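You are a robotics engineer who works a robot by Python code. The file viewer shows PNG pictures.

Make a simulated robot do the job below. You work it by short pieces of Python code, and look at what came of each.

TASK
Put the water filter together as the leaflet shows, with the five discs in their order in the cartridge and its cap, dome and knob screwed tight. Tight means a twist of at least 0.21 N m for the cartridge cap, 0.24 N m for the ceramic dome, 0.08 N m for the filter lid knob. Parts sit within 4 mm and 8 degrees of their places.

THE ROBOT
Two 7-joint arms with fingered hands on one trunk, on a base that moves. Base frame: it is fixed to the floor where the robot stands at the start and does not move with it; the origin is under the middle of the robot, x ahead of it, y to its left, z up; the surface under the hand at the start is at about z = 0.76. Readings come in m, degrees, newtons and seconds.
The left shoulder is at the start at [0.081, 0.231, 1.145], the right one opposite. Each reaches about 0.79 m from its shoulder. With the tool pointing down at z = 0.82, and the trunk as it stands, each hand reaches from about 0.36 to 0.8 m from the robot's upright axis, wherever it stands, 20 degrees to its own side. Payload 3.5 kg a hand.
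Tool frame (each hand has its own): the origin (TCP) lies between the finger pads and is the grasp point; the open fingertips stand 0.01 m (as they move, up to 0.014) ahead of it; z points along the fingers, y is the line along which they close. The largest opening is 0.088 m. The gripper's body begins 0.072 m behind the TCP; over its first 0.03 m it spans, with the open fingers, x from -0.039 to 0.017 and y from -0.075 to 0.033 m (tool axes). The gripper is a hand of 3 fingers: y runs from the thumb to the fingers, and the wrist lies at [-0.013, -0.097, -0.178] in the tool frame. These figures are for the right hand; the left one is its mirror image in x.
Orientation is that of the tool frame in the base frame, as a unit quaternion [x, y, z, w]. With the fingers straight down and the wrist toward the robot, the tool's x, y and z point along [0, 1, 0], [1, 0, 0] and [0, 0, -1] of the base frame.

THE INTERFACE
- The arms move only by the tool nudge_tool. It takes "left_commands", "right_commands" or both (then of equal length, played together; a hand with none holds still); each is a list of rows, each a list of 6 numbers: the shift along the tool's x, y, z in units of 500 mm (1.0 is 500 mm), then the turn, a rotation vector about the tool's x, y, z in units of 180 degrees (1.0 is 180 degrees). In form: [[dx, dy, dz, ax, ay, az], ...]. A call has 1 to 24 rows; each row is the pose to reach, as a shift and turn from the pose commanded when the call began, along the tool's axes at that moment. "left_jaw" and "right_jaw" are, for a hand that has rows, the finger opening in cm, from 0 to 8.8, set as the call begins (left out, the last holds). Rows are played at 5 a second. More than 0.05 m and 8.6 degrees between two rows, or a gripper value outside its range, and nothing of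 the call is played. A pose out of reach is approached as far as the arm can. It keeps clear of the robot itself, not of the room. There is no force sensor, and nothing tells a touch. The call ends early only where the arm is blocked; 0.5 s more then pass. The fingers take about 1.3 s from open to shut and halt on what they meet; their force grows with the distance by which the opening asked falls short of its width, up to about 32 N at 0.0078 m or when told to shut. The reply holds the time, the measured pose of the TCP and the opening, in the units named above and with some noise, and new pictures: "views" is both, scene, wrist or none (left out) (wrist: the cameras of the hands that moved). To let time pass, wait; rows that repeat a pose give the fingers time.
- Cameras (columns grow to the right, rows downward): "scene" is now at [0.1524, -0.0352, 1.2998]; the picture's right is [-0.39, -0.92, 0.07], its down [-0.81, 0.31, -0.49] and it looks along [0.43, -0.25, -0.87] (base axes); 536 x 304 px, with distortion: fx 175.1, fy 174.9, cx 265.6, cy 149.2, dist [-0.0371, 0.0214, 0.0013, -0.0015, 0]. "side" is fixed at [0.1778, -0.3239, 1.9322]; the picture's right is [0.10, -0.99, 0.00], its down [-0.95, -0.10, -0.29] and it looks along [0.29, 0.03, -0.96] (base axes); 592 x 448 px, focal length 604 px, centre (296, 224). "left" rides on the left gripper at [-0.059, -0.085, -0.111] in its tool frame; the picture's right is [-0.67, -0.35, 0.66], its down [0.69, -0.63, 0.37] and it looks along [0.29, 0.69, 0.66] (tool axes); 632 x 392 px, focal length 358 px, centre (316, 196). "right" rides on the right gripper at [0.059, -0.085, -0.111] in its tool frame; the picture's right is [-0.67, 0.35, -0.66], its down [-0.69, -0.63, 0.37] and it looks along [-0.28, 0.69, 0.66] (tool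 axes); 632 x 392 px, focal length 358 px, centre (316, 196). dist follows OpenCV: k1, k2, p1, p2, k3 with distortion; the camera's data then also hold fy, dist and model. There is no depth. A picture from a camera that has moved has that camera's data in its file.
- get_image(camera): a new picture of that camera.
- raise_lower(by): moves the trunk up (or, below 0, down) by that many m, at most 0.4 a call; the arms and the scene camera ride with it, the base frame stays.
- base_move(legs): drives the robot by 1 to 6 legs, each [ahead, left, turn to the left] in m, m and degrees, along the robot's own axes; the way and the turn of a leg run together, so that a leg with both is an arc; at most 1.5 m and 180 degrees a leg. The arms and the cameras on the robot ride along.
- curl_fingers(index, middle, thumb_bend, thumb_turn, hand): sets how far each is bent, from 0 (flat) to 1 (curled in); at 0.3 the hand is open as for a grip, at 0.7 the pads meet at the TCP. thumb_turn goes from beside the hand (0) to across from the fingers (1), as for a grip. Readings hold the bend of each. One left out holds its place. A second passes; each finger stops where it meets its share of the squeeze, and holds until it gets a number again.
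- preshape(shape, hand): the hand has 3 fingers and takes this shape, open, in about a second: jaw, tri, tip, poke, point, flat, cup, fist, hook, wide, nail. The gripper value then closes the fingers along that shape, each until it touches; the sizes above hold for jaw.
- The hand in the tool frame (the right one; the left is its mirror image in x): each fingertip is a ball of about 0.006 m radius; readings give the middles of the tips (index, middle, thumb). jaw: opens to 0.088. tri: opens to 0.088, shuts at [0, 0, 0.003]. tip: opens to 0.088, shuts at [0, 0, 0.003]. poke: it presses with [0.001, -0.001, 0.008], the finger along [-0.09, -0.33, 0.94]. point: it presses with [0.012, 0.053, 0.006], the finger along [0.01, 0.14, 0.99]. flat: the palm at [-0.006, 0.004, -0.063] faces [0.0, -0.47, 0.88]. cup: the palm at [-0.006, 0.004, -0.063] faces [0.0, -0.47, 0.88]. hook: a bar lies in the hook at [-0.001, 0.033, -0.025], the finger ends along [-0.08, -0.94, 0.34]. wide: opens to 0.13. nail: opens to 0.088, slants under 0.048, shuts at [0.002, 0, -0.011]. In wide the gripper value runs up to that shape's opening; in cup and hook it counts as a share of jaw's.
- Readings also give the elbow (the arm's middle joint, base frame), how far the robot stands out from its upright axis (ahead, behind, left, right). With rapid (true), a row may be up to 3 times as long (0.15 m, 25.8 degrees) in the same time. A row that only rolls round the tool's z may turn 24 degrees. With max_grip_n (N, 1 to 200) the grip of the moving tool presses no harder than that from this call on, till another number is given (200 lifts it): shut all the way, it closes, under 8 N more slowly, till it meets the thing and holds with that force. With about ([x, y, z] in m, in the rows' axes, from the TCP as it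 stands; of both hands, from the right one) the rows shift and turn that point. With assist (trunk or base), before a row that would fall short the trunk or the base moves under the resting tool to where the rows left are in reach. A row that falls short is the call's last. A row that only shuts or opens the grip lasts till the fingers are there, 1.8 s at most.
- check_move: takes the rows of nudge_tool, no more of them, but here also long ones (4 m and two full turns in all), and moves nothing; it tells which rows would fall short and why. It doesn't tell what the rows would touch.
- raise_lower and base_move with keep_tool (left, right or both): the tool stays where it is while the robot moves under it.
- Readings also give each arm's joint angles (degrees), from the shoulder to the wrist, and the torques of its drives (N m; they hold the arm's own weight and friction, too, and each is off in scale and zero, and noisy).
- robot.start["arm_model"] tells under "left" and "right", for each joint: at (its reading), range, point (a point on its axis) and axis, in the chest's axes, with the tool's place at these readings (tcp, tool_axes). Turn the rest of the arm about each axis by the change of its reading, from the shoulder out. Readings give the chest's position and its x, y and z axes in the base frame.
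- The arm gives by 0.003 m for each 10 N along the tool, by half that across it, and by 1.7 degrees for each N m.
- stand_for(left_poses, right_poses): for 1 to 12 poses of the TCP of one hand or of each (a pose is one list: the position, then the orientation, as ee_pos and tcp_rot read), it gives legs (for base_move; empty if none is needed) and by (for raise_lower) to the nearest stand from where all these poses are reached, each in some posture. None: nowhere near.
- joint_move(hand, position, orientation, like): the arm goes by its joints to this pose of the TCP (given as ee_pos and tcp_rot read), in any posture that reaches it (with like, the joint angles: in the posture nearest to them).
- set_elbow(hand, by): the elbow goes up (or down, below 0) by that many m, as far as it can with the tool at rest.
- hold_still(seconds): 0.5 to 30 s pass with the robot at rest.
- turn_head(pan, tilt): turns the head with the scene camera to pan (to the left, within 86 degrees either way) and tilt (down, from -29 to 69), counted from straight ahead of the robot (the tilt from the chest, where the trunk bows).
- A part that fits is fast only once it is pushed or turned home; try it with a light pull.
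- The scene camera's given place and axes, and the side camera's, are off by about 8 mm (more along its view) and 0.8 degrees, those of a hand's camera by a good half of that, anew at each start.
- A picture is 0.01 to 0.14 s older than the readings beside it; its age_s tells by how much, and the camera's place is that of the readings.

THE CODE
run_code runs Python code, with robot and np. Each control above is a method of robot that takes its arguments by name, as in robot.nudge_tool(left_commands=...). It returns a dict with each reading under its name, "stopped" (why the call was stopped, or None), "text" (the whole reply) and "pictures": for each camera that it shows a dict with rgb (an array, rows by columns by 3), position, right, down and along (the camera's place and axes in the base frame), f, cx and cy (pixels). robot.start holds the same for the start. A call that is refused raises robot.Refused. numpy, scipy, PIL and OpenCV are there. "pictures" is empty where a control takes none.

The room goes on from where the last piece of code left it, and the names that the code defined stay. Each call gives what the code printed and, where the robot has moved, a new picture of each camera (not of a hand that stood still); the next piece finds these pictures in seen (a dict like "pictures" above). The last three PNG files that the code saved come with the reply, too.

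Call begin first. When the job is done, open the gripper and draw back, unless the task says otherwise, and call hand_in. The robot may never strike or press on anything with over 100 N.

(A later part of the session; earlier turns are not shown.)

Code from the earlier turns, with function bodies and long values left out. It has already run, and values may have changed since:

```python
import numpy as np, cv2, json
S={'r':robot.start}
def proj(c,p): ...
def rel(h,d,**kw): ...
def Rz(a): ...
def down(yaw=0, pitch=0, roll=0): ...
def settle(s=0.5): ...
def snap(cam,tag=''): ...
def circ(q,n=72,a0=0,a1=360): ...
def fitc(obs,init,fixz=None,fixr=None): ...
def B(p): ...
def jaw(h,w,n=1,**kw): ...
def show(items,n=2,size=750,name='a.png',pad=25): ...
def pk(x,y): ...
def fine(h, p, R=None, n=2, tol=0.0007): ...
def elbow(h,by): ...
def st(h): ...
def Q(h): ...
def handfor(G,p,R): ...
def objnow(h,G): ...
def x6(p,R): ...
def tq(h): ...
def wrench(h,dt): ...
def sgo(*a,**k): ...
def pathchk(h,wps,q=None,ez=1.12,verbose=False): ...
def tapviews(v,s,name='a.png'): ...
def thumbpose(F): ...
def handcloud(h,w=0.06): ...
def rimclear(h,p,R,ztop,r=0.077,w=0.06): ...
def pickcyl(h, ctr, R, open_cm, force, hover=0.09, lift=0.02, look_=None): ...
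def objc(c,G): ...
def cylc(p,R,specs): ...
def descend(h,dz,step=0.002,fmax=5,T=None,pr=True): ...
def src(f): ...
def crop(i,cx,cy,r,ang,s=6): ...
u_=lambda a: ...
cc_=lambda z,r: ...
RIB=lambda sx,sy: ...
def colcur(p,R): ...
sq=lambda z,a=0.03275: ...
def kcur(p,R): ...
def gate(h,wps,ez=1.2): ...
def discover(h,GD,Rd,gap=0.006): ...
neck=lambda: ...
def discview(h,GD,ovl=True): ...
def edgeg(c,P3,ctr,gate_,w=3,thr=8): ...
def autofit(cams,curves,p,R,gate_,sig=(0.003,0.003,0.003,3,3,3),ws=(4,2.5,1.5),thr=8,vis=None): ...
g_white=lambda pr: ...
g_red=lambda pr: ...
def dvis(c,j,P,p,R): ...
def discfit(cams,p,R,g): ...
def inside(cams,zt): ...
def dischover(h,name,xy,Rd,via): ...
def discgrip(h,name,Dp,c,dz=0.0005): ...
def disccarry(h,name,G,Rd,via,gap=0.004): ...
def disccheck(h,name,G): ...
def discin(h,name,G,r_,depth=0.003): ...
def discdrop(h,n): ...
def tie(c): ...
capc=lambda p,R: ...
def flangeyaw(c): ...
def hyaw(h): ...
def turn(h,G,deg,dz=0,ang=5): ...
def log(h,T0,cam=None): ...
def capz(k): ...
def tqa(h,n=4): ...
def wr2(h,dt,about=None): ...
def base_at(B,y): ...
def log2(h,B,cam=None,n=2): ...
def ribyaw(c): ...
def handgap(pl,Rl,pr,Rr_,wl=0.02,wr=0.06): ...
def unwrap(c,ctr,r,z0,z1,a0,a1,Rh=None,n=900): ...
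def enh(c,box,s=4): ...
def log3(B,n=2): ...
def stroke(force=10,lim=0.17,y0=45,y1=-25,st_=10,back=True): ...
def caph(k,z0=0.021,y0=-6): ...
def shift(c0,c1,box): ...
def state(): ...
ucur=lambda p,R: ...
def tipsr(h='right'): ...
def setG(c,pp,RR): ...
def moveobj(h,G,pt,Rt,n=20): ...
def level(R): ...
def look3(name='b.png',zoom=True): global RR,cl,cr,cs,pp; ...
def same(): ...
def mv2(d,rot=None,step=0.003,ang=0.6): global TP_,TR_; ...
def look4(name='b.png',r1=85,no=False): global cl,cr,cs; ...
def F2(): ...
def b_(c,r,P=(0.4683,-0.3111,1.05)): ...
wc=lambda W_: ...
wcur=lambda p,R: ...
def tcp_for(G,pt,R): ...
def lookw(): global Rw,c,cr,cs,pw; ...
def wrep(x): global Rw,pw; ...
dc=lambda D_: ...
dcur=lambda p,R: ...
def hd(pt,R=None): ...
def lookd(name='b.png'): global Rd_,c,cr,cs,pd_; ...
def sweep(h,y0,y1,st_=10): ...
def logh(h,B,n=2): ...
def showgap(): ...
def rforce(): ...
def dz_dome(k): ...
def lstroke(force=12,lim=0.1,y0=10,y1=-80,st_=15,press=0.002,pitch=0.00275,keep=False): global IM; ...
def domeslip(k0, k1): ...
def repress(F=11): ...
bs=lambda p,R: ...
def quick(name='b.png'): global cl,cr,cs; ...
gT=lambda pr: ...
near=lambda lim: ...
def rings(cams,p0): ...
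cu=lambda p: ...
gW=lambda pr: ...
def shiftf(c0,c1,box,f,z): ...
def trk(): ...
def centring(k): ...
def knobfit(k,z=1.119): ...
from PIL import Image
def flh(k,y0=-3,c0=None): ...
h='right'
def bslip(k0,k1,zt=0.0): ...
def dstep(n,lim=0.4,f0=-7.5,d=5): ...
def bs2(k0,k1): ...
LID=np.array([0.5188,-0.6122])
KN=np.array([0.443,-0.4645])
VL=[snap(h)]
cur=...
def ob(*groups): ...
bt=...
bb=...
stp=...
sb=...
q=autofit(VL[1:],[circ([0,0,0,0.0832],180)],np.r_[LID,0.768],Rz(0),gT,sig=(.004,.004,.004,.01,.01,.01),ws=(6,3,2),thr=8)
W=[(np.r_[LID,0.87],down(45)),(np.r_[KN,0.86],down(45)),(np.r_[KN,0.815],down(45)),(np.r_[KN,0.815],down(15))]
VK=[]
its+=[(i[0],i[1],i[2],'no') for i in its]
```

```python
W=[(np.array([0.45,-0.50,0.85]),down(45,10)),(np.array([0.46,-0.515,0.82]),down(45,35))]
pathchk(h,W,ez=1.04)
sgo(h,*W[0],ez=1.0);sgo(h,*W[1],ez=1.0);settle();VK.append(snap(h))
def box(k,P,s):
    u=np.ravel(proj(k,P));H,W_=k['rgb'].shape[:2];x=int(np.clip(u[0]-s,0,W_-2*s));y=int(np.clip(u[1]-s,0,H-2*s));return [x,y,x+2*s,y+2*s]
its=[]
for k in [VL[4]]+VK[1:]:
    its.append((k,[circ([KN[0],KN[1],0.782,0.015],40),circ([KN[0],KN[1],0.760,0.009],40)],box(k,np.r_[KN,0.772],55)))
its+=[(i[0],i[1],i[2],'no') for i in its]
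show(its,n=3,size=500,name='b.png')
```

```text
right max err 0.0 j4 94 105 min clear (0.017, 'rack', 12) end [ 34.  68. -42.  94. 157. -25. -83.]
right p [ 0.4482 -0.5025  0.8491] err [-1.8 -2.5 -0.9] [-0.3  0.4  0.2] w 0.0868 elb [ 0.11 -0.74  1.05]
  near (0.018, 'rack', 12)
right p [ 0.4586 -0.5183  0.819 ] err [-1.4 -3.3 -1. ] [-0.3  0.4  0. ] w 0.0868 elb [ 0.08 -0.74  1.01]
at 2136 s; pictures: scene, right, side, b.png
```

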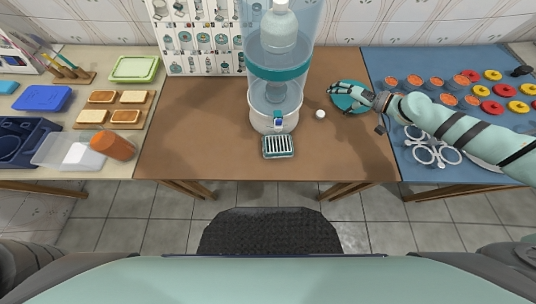

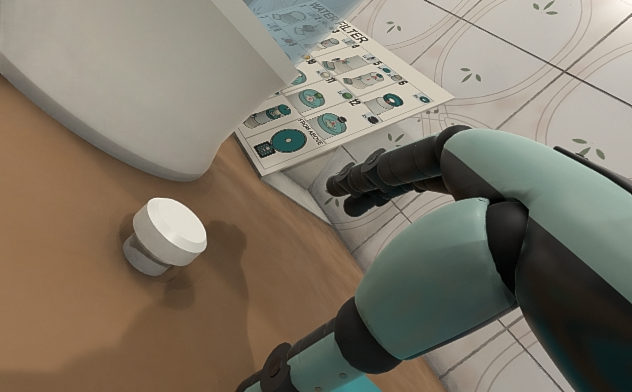

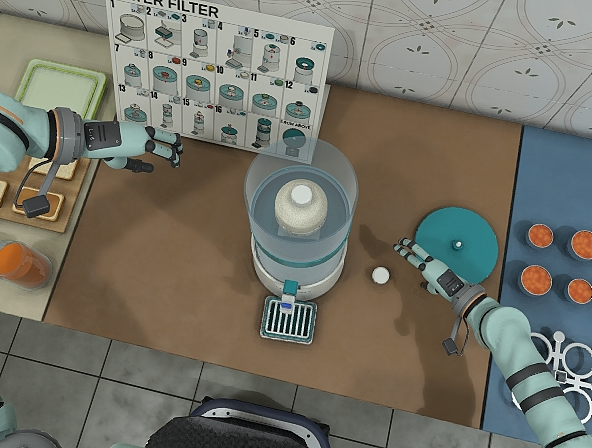

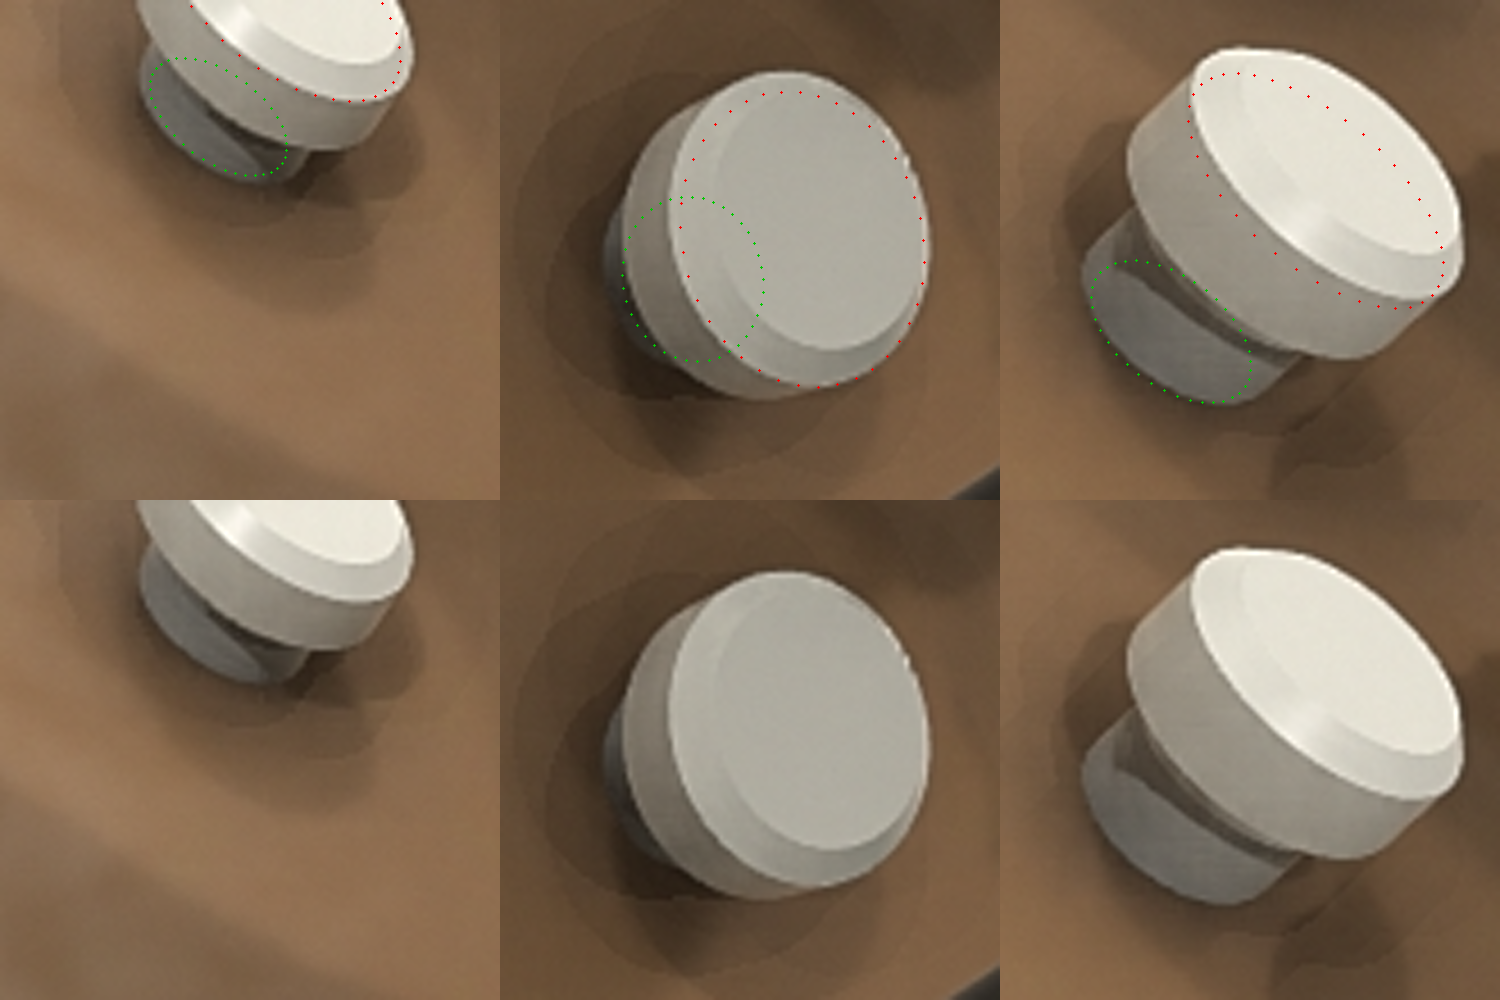

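```python
ht=ob([(240,45),(300,85),(360,102),(400,88),(413,50)],[(790,71),(720,93),(675,170),(672,235),(705,320),(765,375),(820,387),(885,358),(922,295),(929,240),(905,160),(855,95)],[(1240,47),(1198,65),(1195,110),(1235,180),(1300,245),(1365,287),(1420,300),(1458,278),(1463,235)])
hb=ob([(140,15),(185,80),(250,127),(330,149),(365,135)],[(655,140),(625,215),(632,290),(680,365),(740,397)],[(1128,160),(1150,225),(1215,297),(1290,346),(1345,358),(1385,345)])
sb=ob([(140,80),(160,130),(205,168),(255,182),(290,172)],[(604,265),(618,315),(650,350)],[(1082,275),(1100,330),(1155,382),(1215,404),(1255,392)])
tf=ob([(235,10),(290,48),(350,65),(390,50),(395,20)],[(740,115),(716,185),(735,275),(790,338),(840,349),(895,315),(920,250)],[(1238,75),(1260,135),(1330,210),(1400,250),(1440,250),(1458,220)])
for n_,o_,z,r_ in(('stem bottom',sb,.76,.01),('head bottom',hb,.773,.016),('head top',ht,.782,.016),('top face',tf,.785,.013)): print(n_,fitc(o_,np.array([KN[0],KN[1],z,r_])))
sgo(h,np.array([0.48,-0.55,0.88]),down(35,5),ez=1.02)
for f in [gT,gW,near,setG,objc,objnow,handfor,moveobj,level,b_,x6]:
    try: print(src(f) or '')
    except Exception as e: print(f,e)
```

```text
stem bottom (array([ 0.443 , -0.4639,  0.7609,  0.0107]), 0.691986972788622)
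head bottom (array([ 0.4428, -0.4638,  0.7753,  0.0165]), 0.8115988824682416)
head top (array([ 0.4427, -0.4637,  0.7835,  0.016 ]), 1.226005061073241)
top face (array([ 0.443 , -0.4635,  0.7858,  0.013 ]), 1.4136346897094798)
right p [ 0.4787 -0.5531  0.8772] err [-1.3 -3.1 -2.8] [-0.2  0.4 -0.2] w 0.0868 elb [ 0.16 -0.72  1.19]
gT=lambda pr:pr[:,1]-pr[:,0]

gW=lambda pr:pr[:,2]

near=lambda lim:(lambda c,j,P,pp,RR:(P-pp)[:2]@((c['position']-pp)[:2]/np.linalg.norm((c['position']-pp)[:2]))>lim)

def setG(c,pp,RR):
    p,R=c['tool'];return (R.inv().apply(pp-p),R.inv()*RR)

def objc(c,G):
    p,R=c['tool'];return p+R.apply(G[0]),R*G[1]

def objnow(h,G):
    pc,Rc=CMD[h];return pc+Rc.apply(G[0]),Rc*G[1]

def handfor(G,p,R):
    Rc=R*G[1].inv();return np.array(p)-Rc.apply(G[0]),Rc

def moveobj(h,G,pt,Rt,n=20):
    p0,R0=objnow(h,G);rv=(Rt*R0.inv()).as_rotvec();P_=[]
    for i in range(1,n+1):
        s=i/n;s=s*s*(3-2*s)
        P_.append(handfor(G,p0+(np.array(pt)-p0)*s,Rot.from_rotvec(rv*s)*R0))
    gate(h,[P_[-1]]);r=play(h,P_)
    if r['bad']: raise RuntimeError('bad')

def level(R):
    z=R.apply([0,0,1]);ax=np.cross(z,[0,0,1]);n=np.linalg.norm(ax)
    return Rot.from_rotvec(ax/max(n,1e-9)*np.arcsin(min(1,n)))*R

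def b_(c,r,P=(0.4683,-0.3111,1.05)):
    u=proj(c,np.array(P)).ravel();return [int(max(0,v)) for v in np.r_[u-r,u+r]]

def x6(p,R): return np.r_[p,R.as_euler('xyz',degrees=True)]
at 2138 s; pictures: scene, right, side
```

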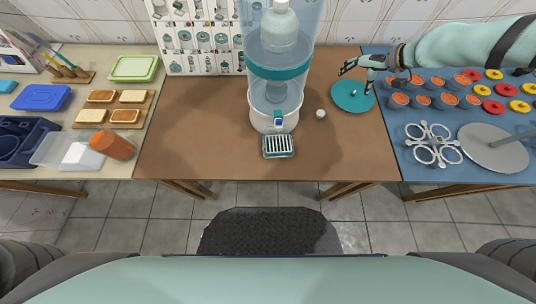

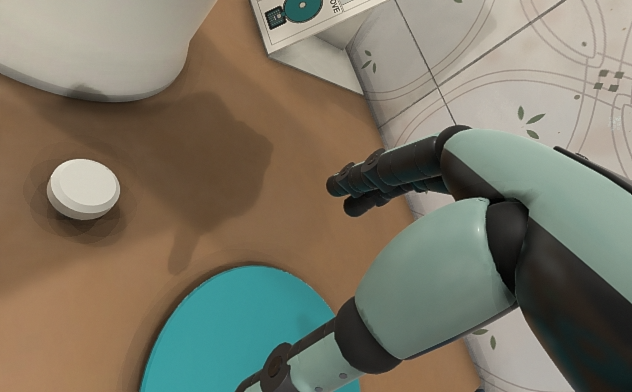

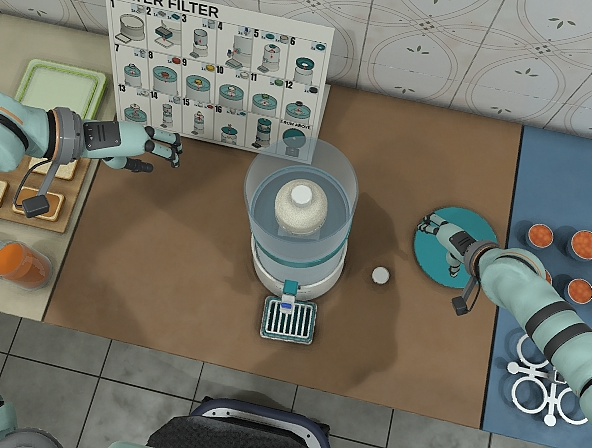

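```python
LID=np.array([0.5181,-0.6110]);KN=np.array([0.4429,-0.4638])
RL=down(30)
gate(h,[(np.r_[LID,0.86],RL),(np.r_[LID,0.783],RL)],ez=1.1)
sgo(h,np.r_[LID,0.86],RL,jaw=3.6,ez=1.0)
sgo(h,np.r_[LID,0.81],RL,ez=1.0)
c=fine(h,np.r_[LID,0.806]);print(S['r']['right_fingertips'],Q(h))
LM=[circ([0,0,0.0,0.0089],40),circ([0,0,0.0108,0.0032],24),circ([0,0,-0.0112,0.0089],40)]
show([(c,[np.r_[LID,0.7842]+L for L in LM],box(c,np.r_[LID,0.79],70))],n=1,size=900,name='b.png')
```

```text
right gate err 0.0 j4 73 90 end [ 73.  67. -85.  73. 123. -33. -22.]
right p [ 0.5153 -0.6151  0.8587] err [-2.8 -4.1 -1.3] [-0.3  0.4  0.1] w 0.0425 elb [ 0.18 -0.71  1.16]
right p [ 0.5161 -0.614   0.8088] err [-2.  -3.  -1.2] [-0.2  0.3  0.1] w 0.0353 elb [ 0.19 -0.71  1.13]
fine right [ 0.5179 -0.6121  0.8062] [-0.2 -1.1  0.2]
[[0.0063, 0.0238, 0.0035], [-0.0068, 0.0235, 0.0031], [-0.0001, -0.0245, 0.0026]] [  84.9   69.3 -100.6   76.4  133.1  -29.   -26.3]
at 2142 s; pictures: scene, right, side, b.png
```

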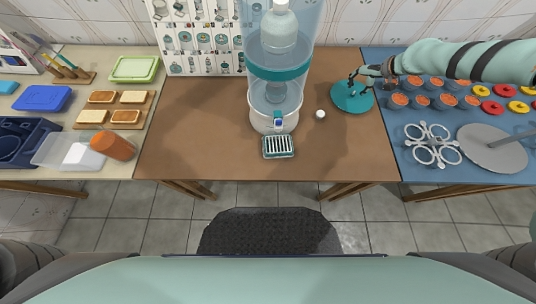

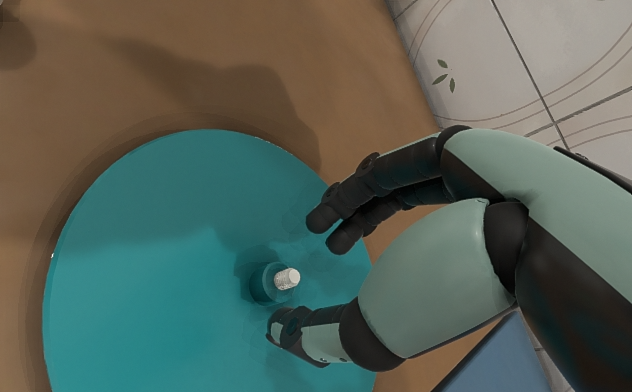

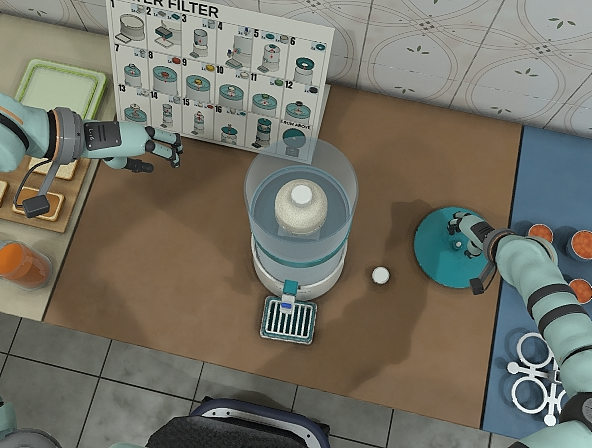

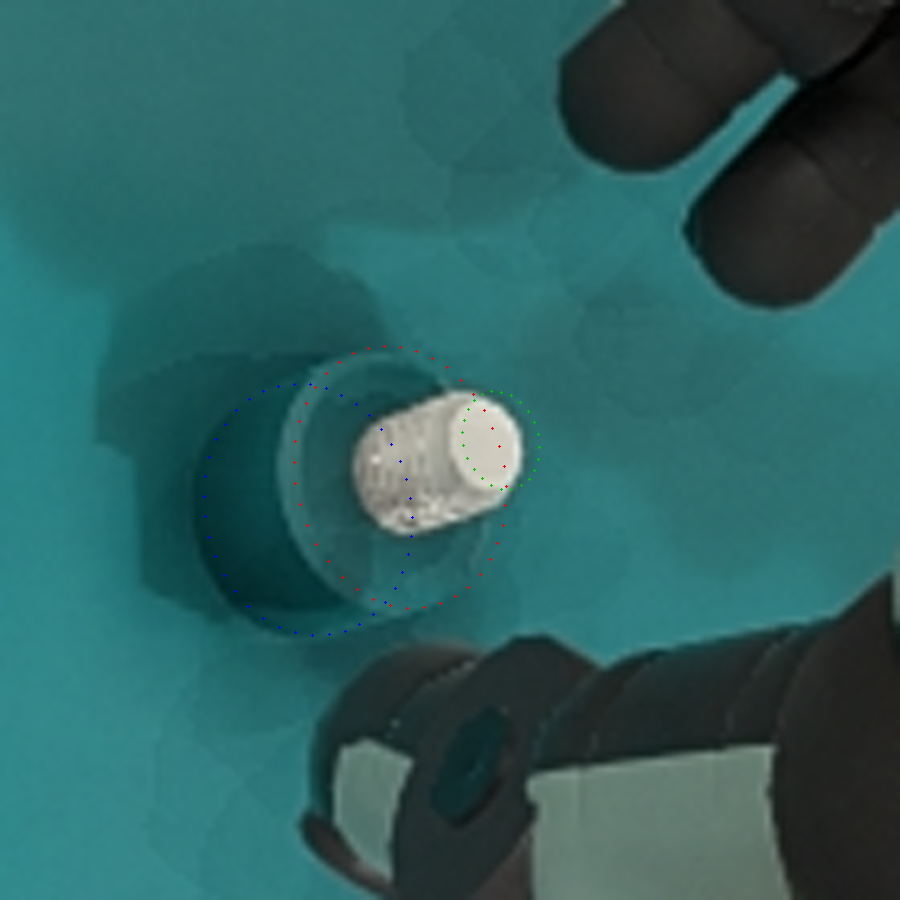

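```python
elbow(h,-0.10);settle()
jaw(h,2.9)
c=fine(h,np.r_[LID,0.792])
T=tq(h);hit=descend(h,0.016,step=0.001,fmax=2.5,T=T)
c=snap(h);print(hit,c['tool'][0],S['r']['right_fingertips'])
show([(c,[np.r_[LID,0.7842]+L for L in LM],box(c,np.r_[LID,0.785],70))],n=1,size=900,name='b.png')
```

```text
[] None [0.1588, -0.7107, 1.0285] [54.4, 62.7, -46.7, 75.9, 102.8, -56.2, -7.0]
fine right [ 0.5179 -0.6111  0.7925] [-0.2 -0.1  0.5]
0.7929 [-2.5 -1.7 -0.7] [-0.4 -0.3  0.5]
0.7919 [-1.8 -2.7 -1.1] [-0.6 -0.3  0.2]
0.7909 [-0.8 -2.6 -2.8] [-0.8  0.2  0.9]
0.7899 [-2.8 -2.8 -1.3] [ 1.1  0.4 -0.2]
0.7889 [-1.5 -2.7 -1.6] [-0.9 -0.2  0.1]
0.7879 [-1.3 -2.4 -1.8] [-0.3  0.1  0.4]
0.7869 [-1.7 -2.3 -2.3] [-1.6  0.4  0.2]
0.7859 [-1.5 -2.2 -1.2] [ 0.3 -0.5 -0. ]
0.7849 [-1.6 -2.3 -1.8] [ 0.1 -0.2  0.4]
0.7839 [-1.7 -2.8 -2.1] [-0.5 -0.1  0.6]
0.7829 [-1.5 -2.9 -1.4] [-0.6  0.7  1.5]
0.7819 [-1.5 -2.9 -0.5] [-1.   0.3  2. ]
0.7809 [-1.5 -2.9  0.4] [-1.2  0.1  3.9]
True [ 0.5188 -0.6111  0.782 ] [[0.0073, 0.0198, 0.0029], [-0.0073, 0.0207, 0.0031], [-0.0015, -0.0211, 0.0023]]
at 2153 s; pictures: scene, right, side, b.png
```

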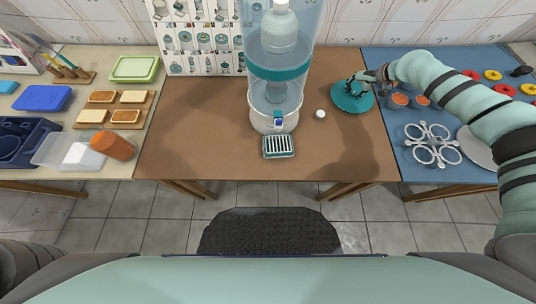

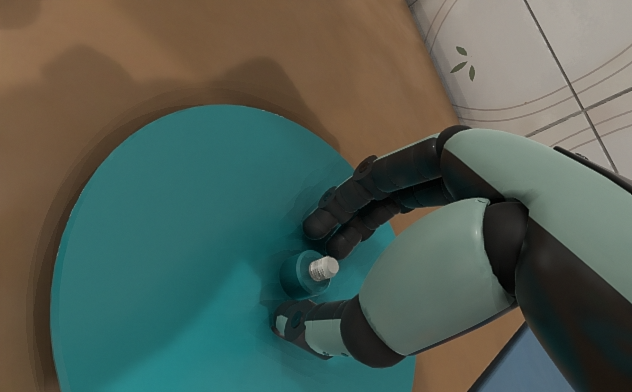

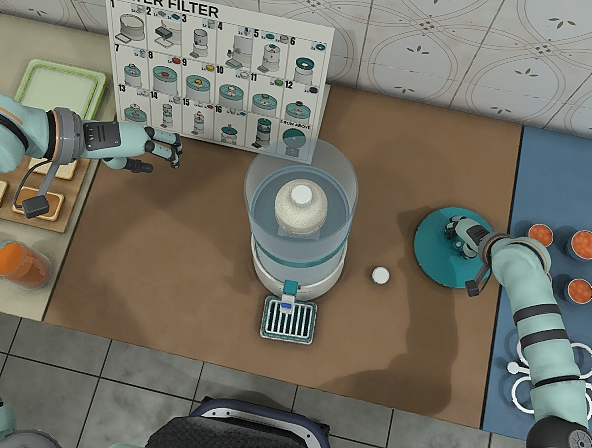

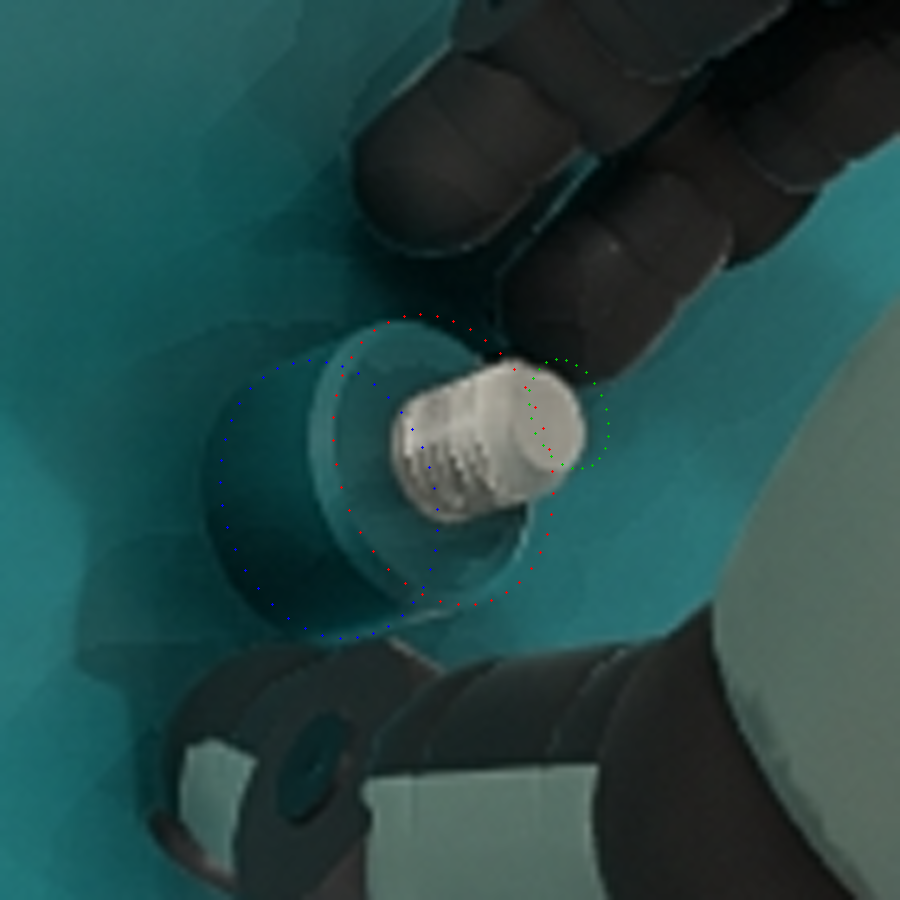

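```python
rel(h,[0,0,0.002],quiet=True)
jaw(h,0,max_grip_n=12);settle();c0=snap(h);print(S['r']['right_grip_width'],S['r']['right_fingertips'],wrench(h,tq(h)-T)[:3].round(1))
LC=[circ([0,0,0,0.0832],180),circ([0,0,0.0128,0.0089],40),circ([0,0,0.0234,0.0032],24)]
def lidfit(cams,p,R,ws=(5,3,2)):
    return autofit(cams,[LC[0]],p,R,gT,sig=(.004,.004,.004,2,2,.001),ws=ws,thr=8)
rel(h,[0,0,0.012],step=0.003);settle();c1=snap(h);print(S['r']['right_grip_width'],S['r']['right_fingertips'],wrench(h,tq(h)-T)[:3].round(1))
settle(10);c2=snap(h);print(S['r']['right_grip_width'],S['r']['right_fingertips'])
show([(k,[],[230,170,400,340],'no') for k in (c0,c1,c2)],n=3,size=520,name='b.png')
```

```text
0.0135 [[0.0082, 0.0099, 0.0029], [-0.0069, 0.0082, 0.0038], [-0.0001, -0.0171, 0.0023]] [2.6 0.2 2. ]
right p [ 0.5188 -0.6112  0.7935] err [-2.  -2.1 -1.4] [-0.4  0.2  0.1] w 0.0091 elb [ 0.16 -0.71  1.02]
0.0086 [[0.0079, 0.008, 0.0038], [-0.008, 0.0071, 0.0028], [-0.0017, -0.015, 0.0012]] [-0.5 -0.3 -0.5]
0.0085 [[0.0074, 0.0079, 0.0042], [-0.0082, 0.0083, 0.0032], [-0.0017, -0.015, 0.0012]]
at 2167 s; pictures: scene, right, side, b.png
```

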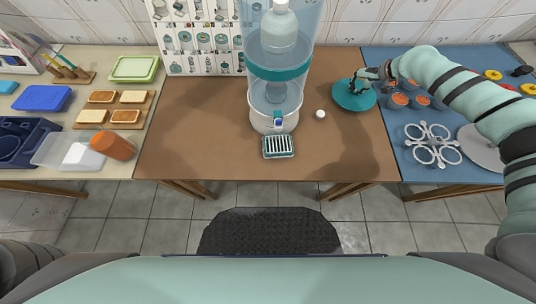

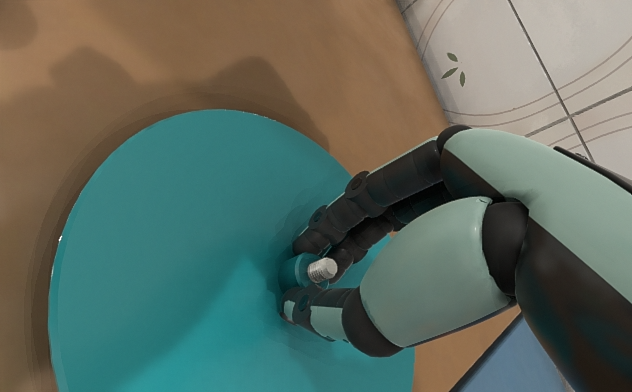

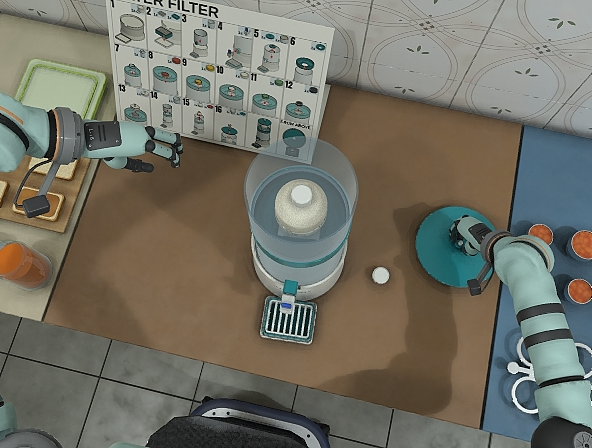

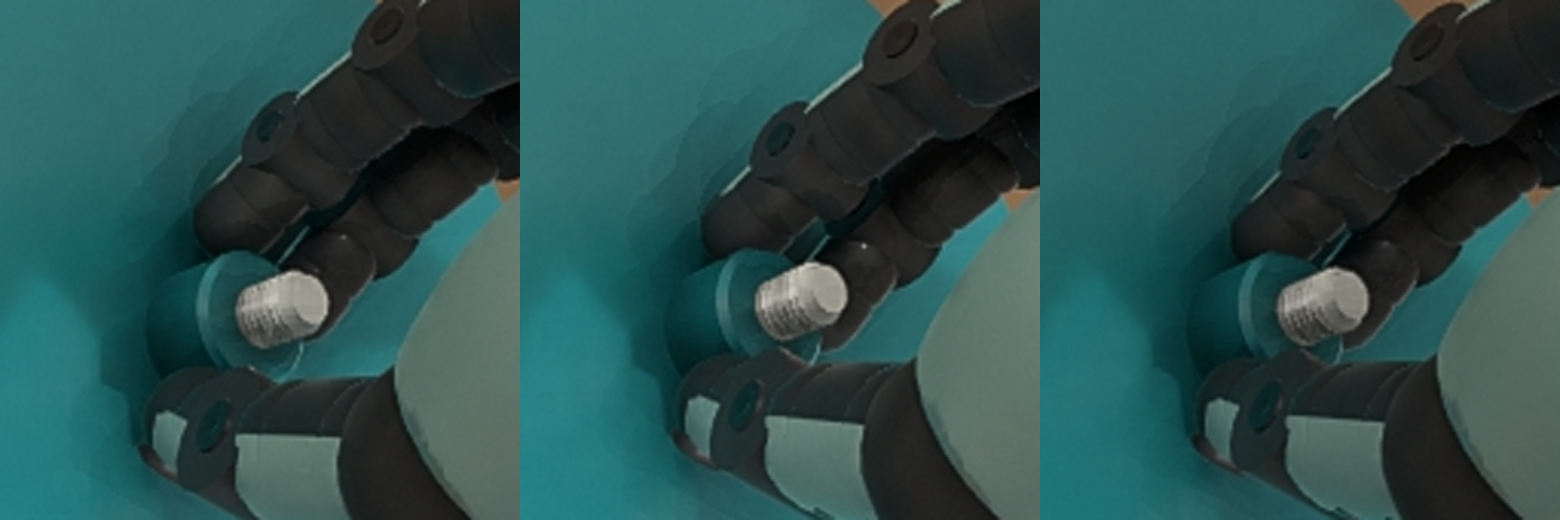

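```python
def lidin(k,G=None,extra_=[]):
    p0,R0=(np.r_[LID,0.7712],Rz(0)) if G is None else objc(k,G)
    q=autofit([k]+extra_,[LC[0]],p0,R0,gT,sig=(.004,.004,.003,3,3,.0001),ws=(8,5,3,2),thr=8)
    G_=setG(k,q[0],q[1]);print('lid',q[0].round(4),'normal',q[1].apply([0,0,1]).round(3),'in hand',(G_[0]*1000).round(1),G_[1].apply([0,0,1]).round(3),q[3],q[4]);return G_
G=lidin(c0);G1=lidin(c1,G);G2=lidin(c2,G1)
settle(15);c3=snap(h);s3=snap('side');G3=lidin(c3,G2);G3s=lidin(c3,G2,[s3]);print(S['r']['right_grip_width'],S['r']['right_fingertips'])
pp,RR=objc(c3,G3s)
show([(k,[],[230,170,400,340],'no') for k in (c1,c2,c3)]+[(c3,[pp+RR.apply(L) for L in LC],[30,60,430,392]),(c3,[pp+RR.apply(L) for L in LC],[270,220,370,320]),(s3,[pp+RR.apply(L) for L in LC])],n=3,size=520,name='b.png')
```

```text
lid [ 0.5184 -0.6109  0.7691] normal [-0.004  0.     1.   ] in hand [ 0.5 -1.6 12.9] [-0.001 -0.01  -1.   ] [83] 0.12
lid [ 0.5168 -0.6114  0.7803] normal [0.036 0.041 0.999] in hand [ 0.6 -1.3 13.4] [ 0.014  0.043 -0.999] [84] 0.14
lid [ 0.517  -0.6117  0.7802] normal [0.026 0.027 0.999] in hand [ 0.1 -1.3 13.5] [ 0.007  0.027 -1.   ] [85] 0.16
lid [ 0.5169 -0.6112  0.7801] normal [0.043 0.023 0.999] in hand [ 0.6 -1.2 13.6] [-0.004  0.04  -0.999] [84] 0.17
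lid [ 0.5168 -0.6114  0.7804] normal [0.047 0.022 0.999] in hand [ 0.5 -1.5 13.2] [-0.008  0.042 -0.999] [85, 138] 0.16
0.0089 [[0.0074, 0.0079, 0.0042], [-0.0081, 0.0087, 0.0038], [-0.0007, -0.0154, 0.0019]]
at 2182 s; pictures: scene, side, b.png
```

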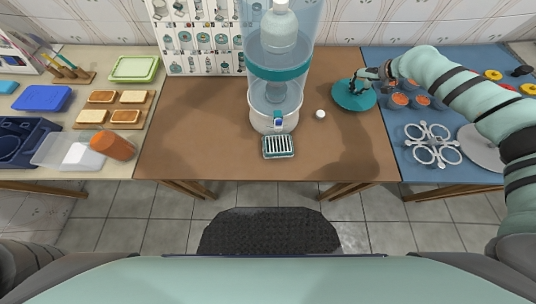

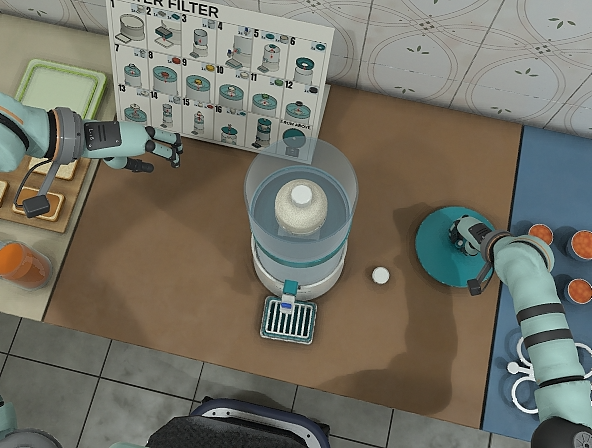

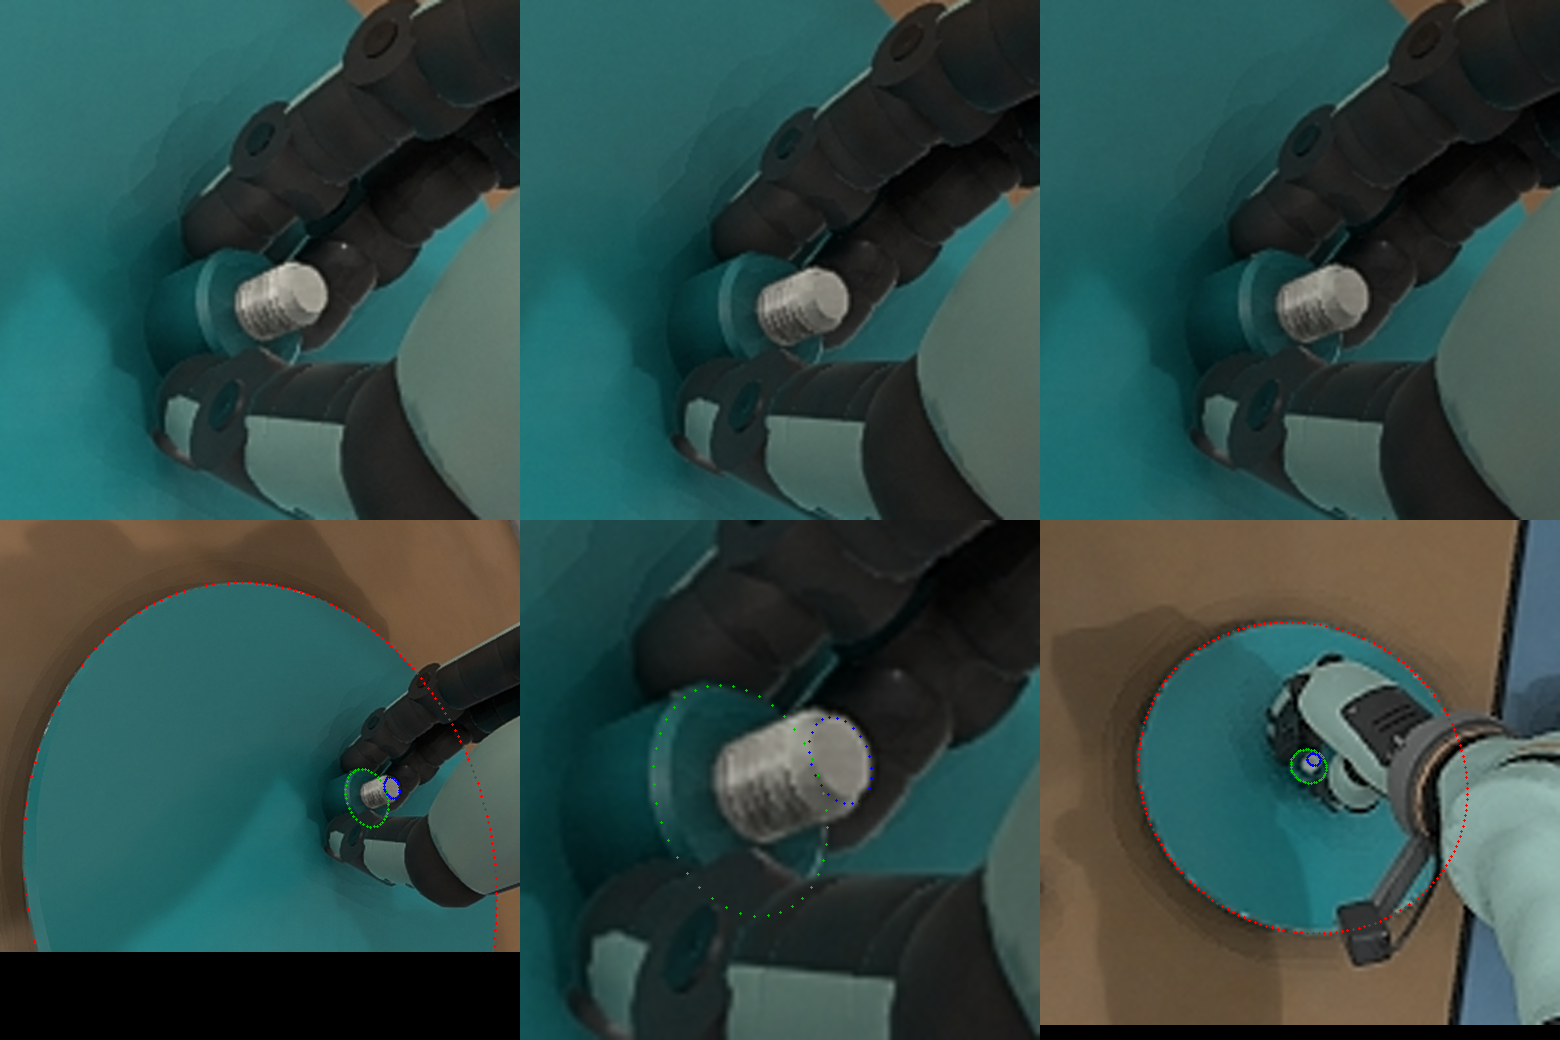

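```python
GL=G3s
PVL=np.array([0.48,-0.105,1.11]);RVL2=down(-70,42)
pathchk('left',[(PVL,RVL2)],ez=1.15)
W=[(np.array([0.50,-0.60,1.0]),RL),(np.array([0.48,-0.56,1.20]),RL),(np.array([0.471,-0.302,1.20]),RL),(np.array([0.471,-0.302,1.155]),RL)]
q=pathchk(h,W,ez=1.15,verbose=True)
```

```text
left max err 0.0 j4 106 112 min clear (0.128, 'filter', 16) end [ 59.  87. -36. 112. 154. -33. -41.]
[ 0.517 -0.608  0.829] 0.0 [ 76.  71. -82.  78. 120. -39. -15.] [ 0.18 -0.71  1.11] (0.081, 'table', 16)
[ 0.514 -0.606  0.863] 0.0 [ 84.  75. -89.  82. 124. -38. -13.] [ 0.17 -0.71  1.14] (0.115, 'table', 16)
[ 0.51  -0.605  0.897] 0.0 [ 85.  77. -86.  85. 123. -44.  -9.] [ 0.16 -0.72  1.15] (0.149, 'table', 16)
[ 0.507 -0.603  0.932] 0.0 [ 84.  79. -79.  87. 122. -51.  -4.] [ 0.15 -0.72  1.16] (0.184, 'table', 16)
[ 0.503 -0.602  0.966] 0.0 [ 82.  80. -70.  88. 121. -59.   1.] [ 0.15 -0.73  1.16] (0.193, 'filter', 16)
[ 0.5 -0.6  1. ] 0.0 [ 80.  81. -61.  88. 122. -67.   6.] [ 0.14 -0.73  1.16] (0.191, 'filter', 16)
[ 0.497 -0.593  1.033] 0.0 [ 79.  80. -53.  88. 122. -75.  11.] [ 0.15 -0.73  1.16] (0.184, 'filter', 16)
[ 0.493 -0.587  1.067] 0.0 [ 80.  78. -46.  88. 123. -84.  17.] [ 0.15 -0.72  1.16] (0.177, 'filter', 16)
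[ 0.49 -0.58  1.1 ] 0.0 [ 80.  75. -40.  86. 125. -93.  22.] [ 0.16 -0.72  1.16] (0.172, 'filter', 16)
[ 0.487 -0.573  1.133] 0.0 [  82.   72.  -33.   84.  126. -103.   28.] [ 0.18 -0.71  1.16] (0.173, 'filter', 16)
[ 0.483 -0.567  1.167] 0.0 [  85.   68.  -27.   81.  127. -115.   35.] [ 0.2  -0.69  1.16] (0.181, 'filter', 16)
[ 0.48 -0.56  1.2 ] 0.0 [  88.   62.  -20.   78.  129. -128.   42.] [ 0.22 -0.68  1.17] (0.193, 'filter', 16)
[ 0.479 -0.523  1.2  ] 0.0 [  88.   57.  -18.   82.  128. -131.   50.] [ 0.23 -0.66  1.16] (0.166, 'filter', 16)
[ 0.477 -0.486  1.2  ] 0.0 [  89.   53.  -18.   85.  127. -133.   57.] [ 0.25 -0.64  1.15] (0.142, 'filter', 16)
[ 0.476 -0.449  1.2  ] 0.0 [  91.   49.  -19.   87.  126. -135.   63.] [ 0.26 -0.63  1.15] (0.124, 'filter', 16)
[ 0.475 -0.413  1.2  ] 0.0 [  93.   44.  -19.   88.  124. -136.   68.] [ 0.27 -0.6   1.15] (0.114, 'filter', 16)
[ 0.474 -0.376  1.2  ] 0.0 [  94.   39.  -20.   89.  123. -138.   73.] [ 0.29 -0.58  1.15] (0.112, 'filter', 16)
[ 0.472 -0.339  1.2  ] 0.0 [  96.   34.  -21.   88.  120. -140.   77.] [ 0.3  -0.55  1.15] (0.112, 'filter', 16)
[ 0.471 -0.302  1.2  ] 0.0 [  98.   28.  -21.   87.  118. -142.   81.] [ 0.31 -0.52  1.15] (0.112, 'filter', 16)
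[ 0.471 -0.302  1.178] 0.0 [  96.   31.  -24.   90.  115. -136.   78.] [ 0.3  -0.53  1.14] (0.09, 'filter', 16)
[ 0.471 -0.302  1.155] 0.0 [  94.   35.  -30.   93.  113. -126.   75.] [ 0.3  -0.55  1.14] (0.067, 'filter', 16)
right max err 0.0 j4 78 93 min clear (0.067, 'filter', 16) end [  94.   35.  -30.   93.  113. -126.   75.]
at 2182 s; pictures: none, as the robot has not moved
```

```python
sgo('left',PVL,RVL2,ez=1.1)
sgo(h,np.array([0.505,-0.60,0.90]),RL,step=0.012,ez=1.03,chunk=10);k=snap(h);GL=lidin(k,GL);print(S['r']['right_grip_width'])
sgo(h,np.array([0.49,-0.58,1.05]),RL,step=0.015,ez=1.10,chunk=10)
sgo(h,np.array([0.48,-0.56,1.20]),RL,step=0.015,ez=1.17,chunk=10);settle();k=snap(h);s_=snap('side');kl=snap('left');GL=lidin(k,GL,[s_]);print(S['r']['right_grip_width'],Q(h))
Image.fromarray(kl['rgb']).resize((1264,784),Image.LANCZOS).save('b.png')
```

```text
left p [ 0.4802 -0.1075  1.1175] err [ 0.2 -2.5  7.5] [ 0.4 -0.2 -0.1] w 0.0246 elb [0.21 0.27 1.16]
right p [ 0.5024 -0.6016  0.898 ] err [-2.6 -1.6 -2. ] [-0.3  0.4  0.2] w 0.0081 elb [ 0.14 -0.72  1.08]
lid [ 0.5003 -0.6021  0.8852] normal [ 0.059 -0.     0.998] in hand [ 0.7 -2.1 13.2] [-0.034  0.044 -0.998] [85] 0.16
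0.0081
right p [ 0.4881 -0.5816  1.0494] err [-1.9 -1.6 -0.6] [-0.2  0.3  0.2] w 0.0081 elb [ 0.15 -0.73  1.15]
right p [ 0.4803 -0.5607  1.1998] err [ 0.3 -0.7 -0.2] [-0.2  0.3  0.2] w 0.0081 elb [ 0.17 -0.7   1.22]
lid [ 0.4788 -0.5601  1.1854] normal [0.043 0.008 0.999] in hand [ 1.2 -0.9 14.7] [-0.019  0.034 -0.999] [81, 97] 0.28
0.0081 [  98.5   73.7  -47.3   79.3  133.9 -104.6   29.6]
at 2193 s; pictures: scene, right, left, side, b.png
```

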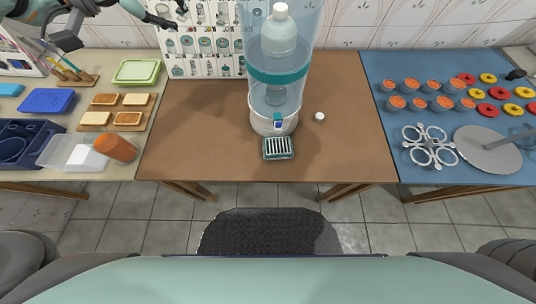

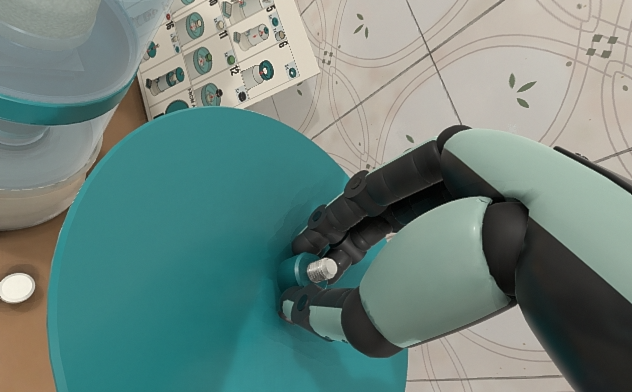

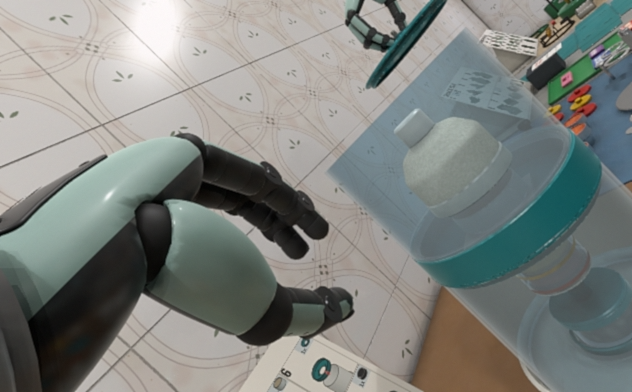

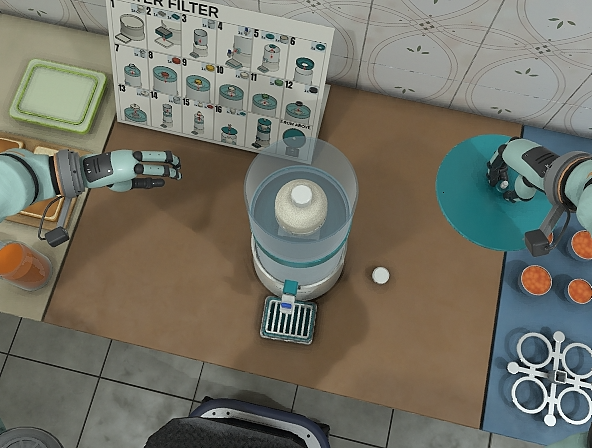

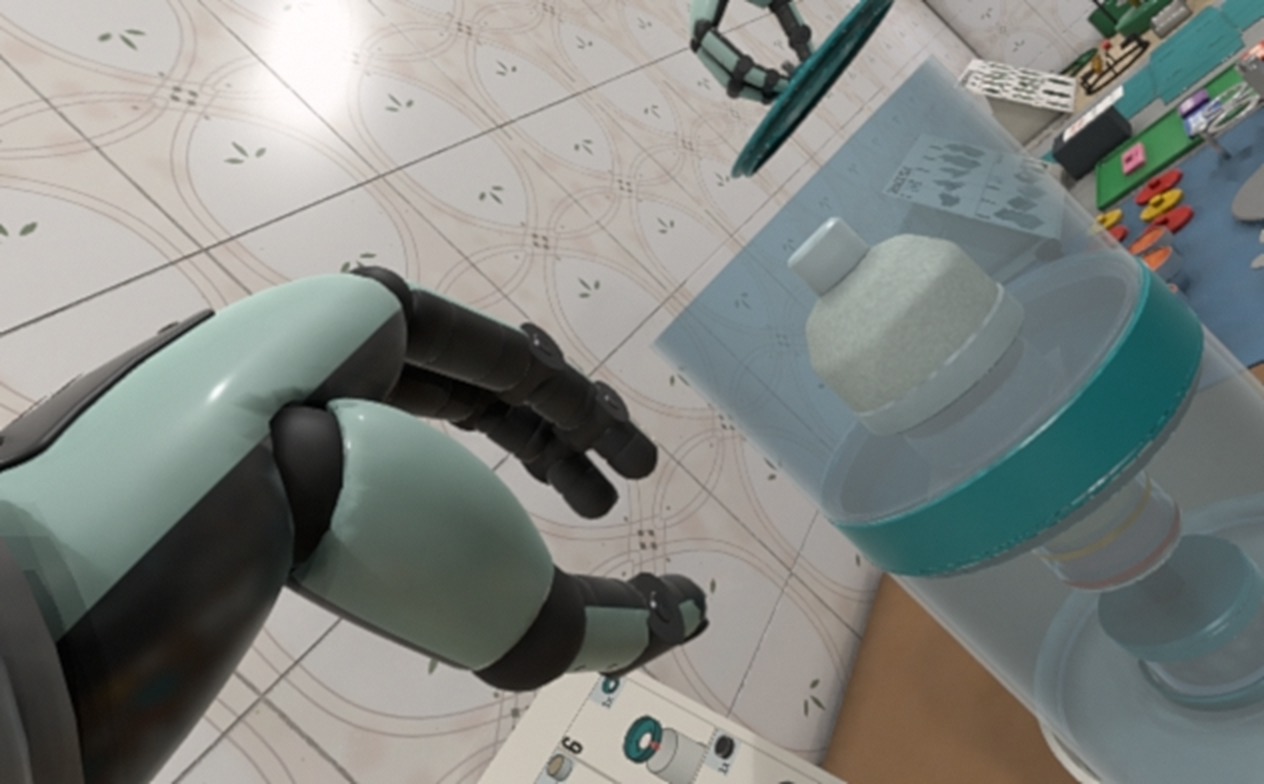

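```python
kl0=kl;s0=s_
b0,c0_,t0=centring(s_);TC=t0.copy()
p_,R_=objnow(h,GL)
moveobj(h,GL,np.r_[TC,1.186],level(R_),n=24);settle()
k=snap(h);s_=snap('side');kl=snap('left');GL=lidin(k,GL,[s_]);st(h);print(Q(h))
pp,RR=objc(k,GL)
RIM=circ([TC[0],TC[1],1.139,0.0795],120)
show([(kl,[pp+RR.apply(LC[0]),RIM],[250,0,520,220]),(kl,[],[250,0,520,220],'no')],n=2,size=780,name='b.png')
```

```text
base [ 0.4722 -0.3016] collar-base [-0.7  0.9] top-base [-0.7  0.6]
right gate err 0.0 j4 83 91 end [ 103.   41.  -39.   90.  114. -116.   69.]
lid [ 0.4717 -0.3014  1.1847] normal [ 0.027 -0.002  1.   ] in hand [ 0.8 -1.7 13.7] [-0.036  0.048 -0.998] [84, 108] 0.31
right p [ 0.4743 -0.3017  1.1984] err [ 2.  -0.1 -2.4] [-0.3  0.4 -0.2] w 0.0081 elb [ 0.26 -0.59  1.26]
[113.5  49.2 -57.9  89.8 118.7 -97.3  62.5]
at 2199 s; pictures: scene, right, side, b.png
```

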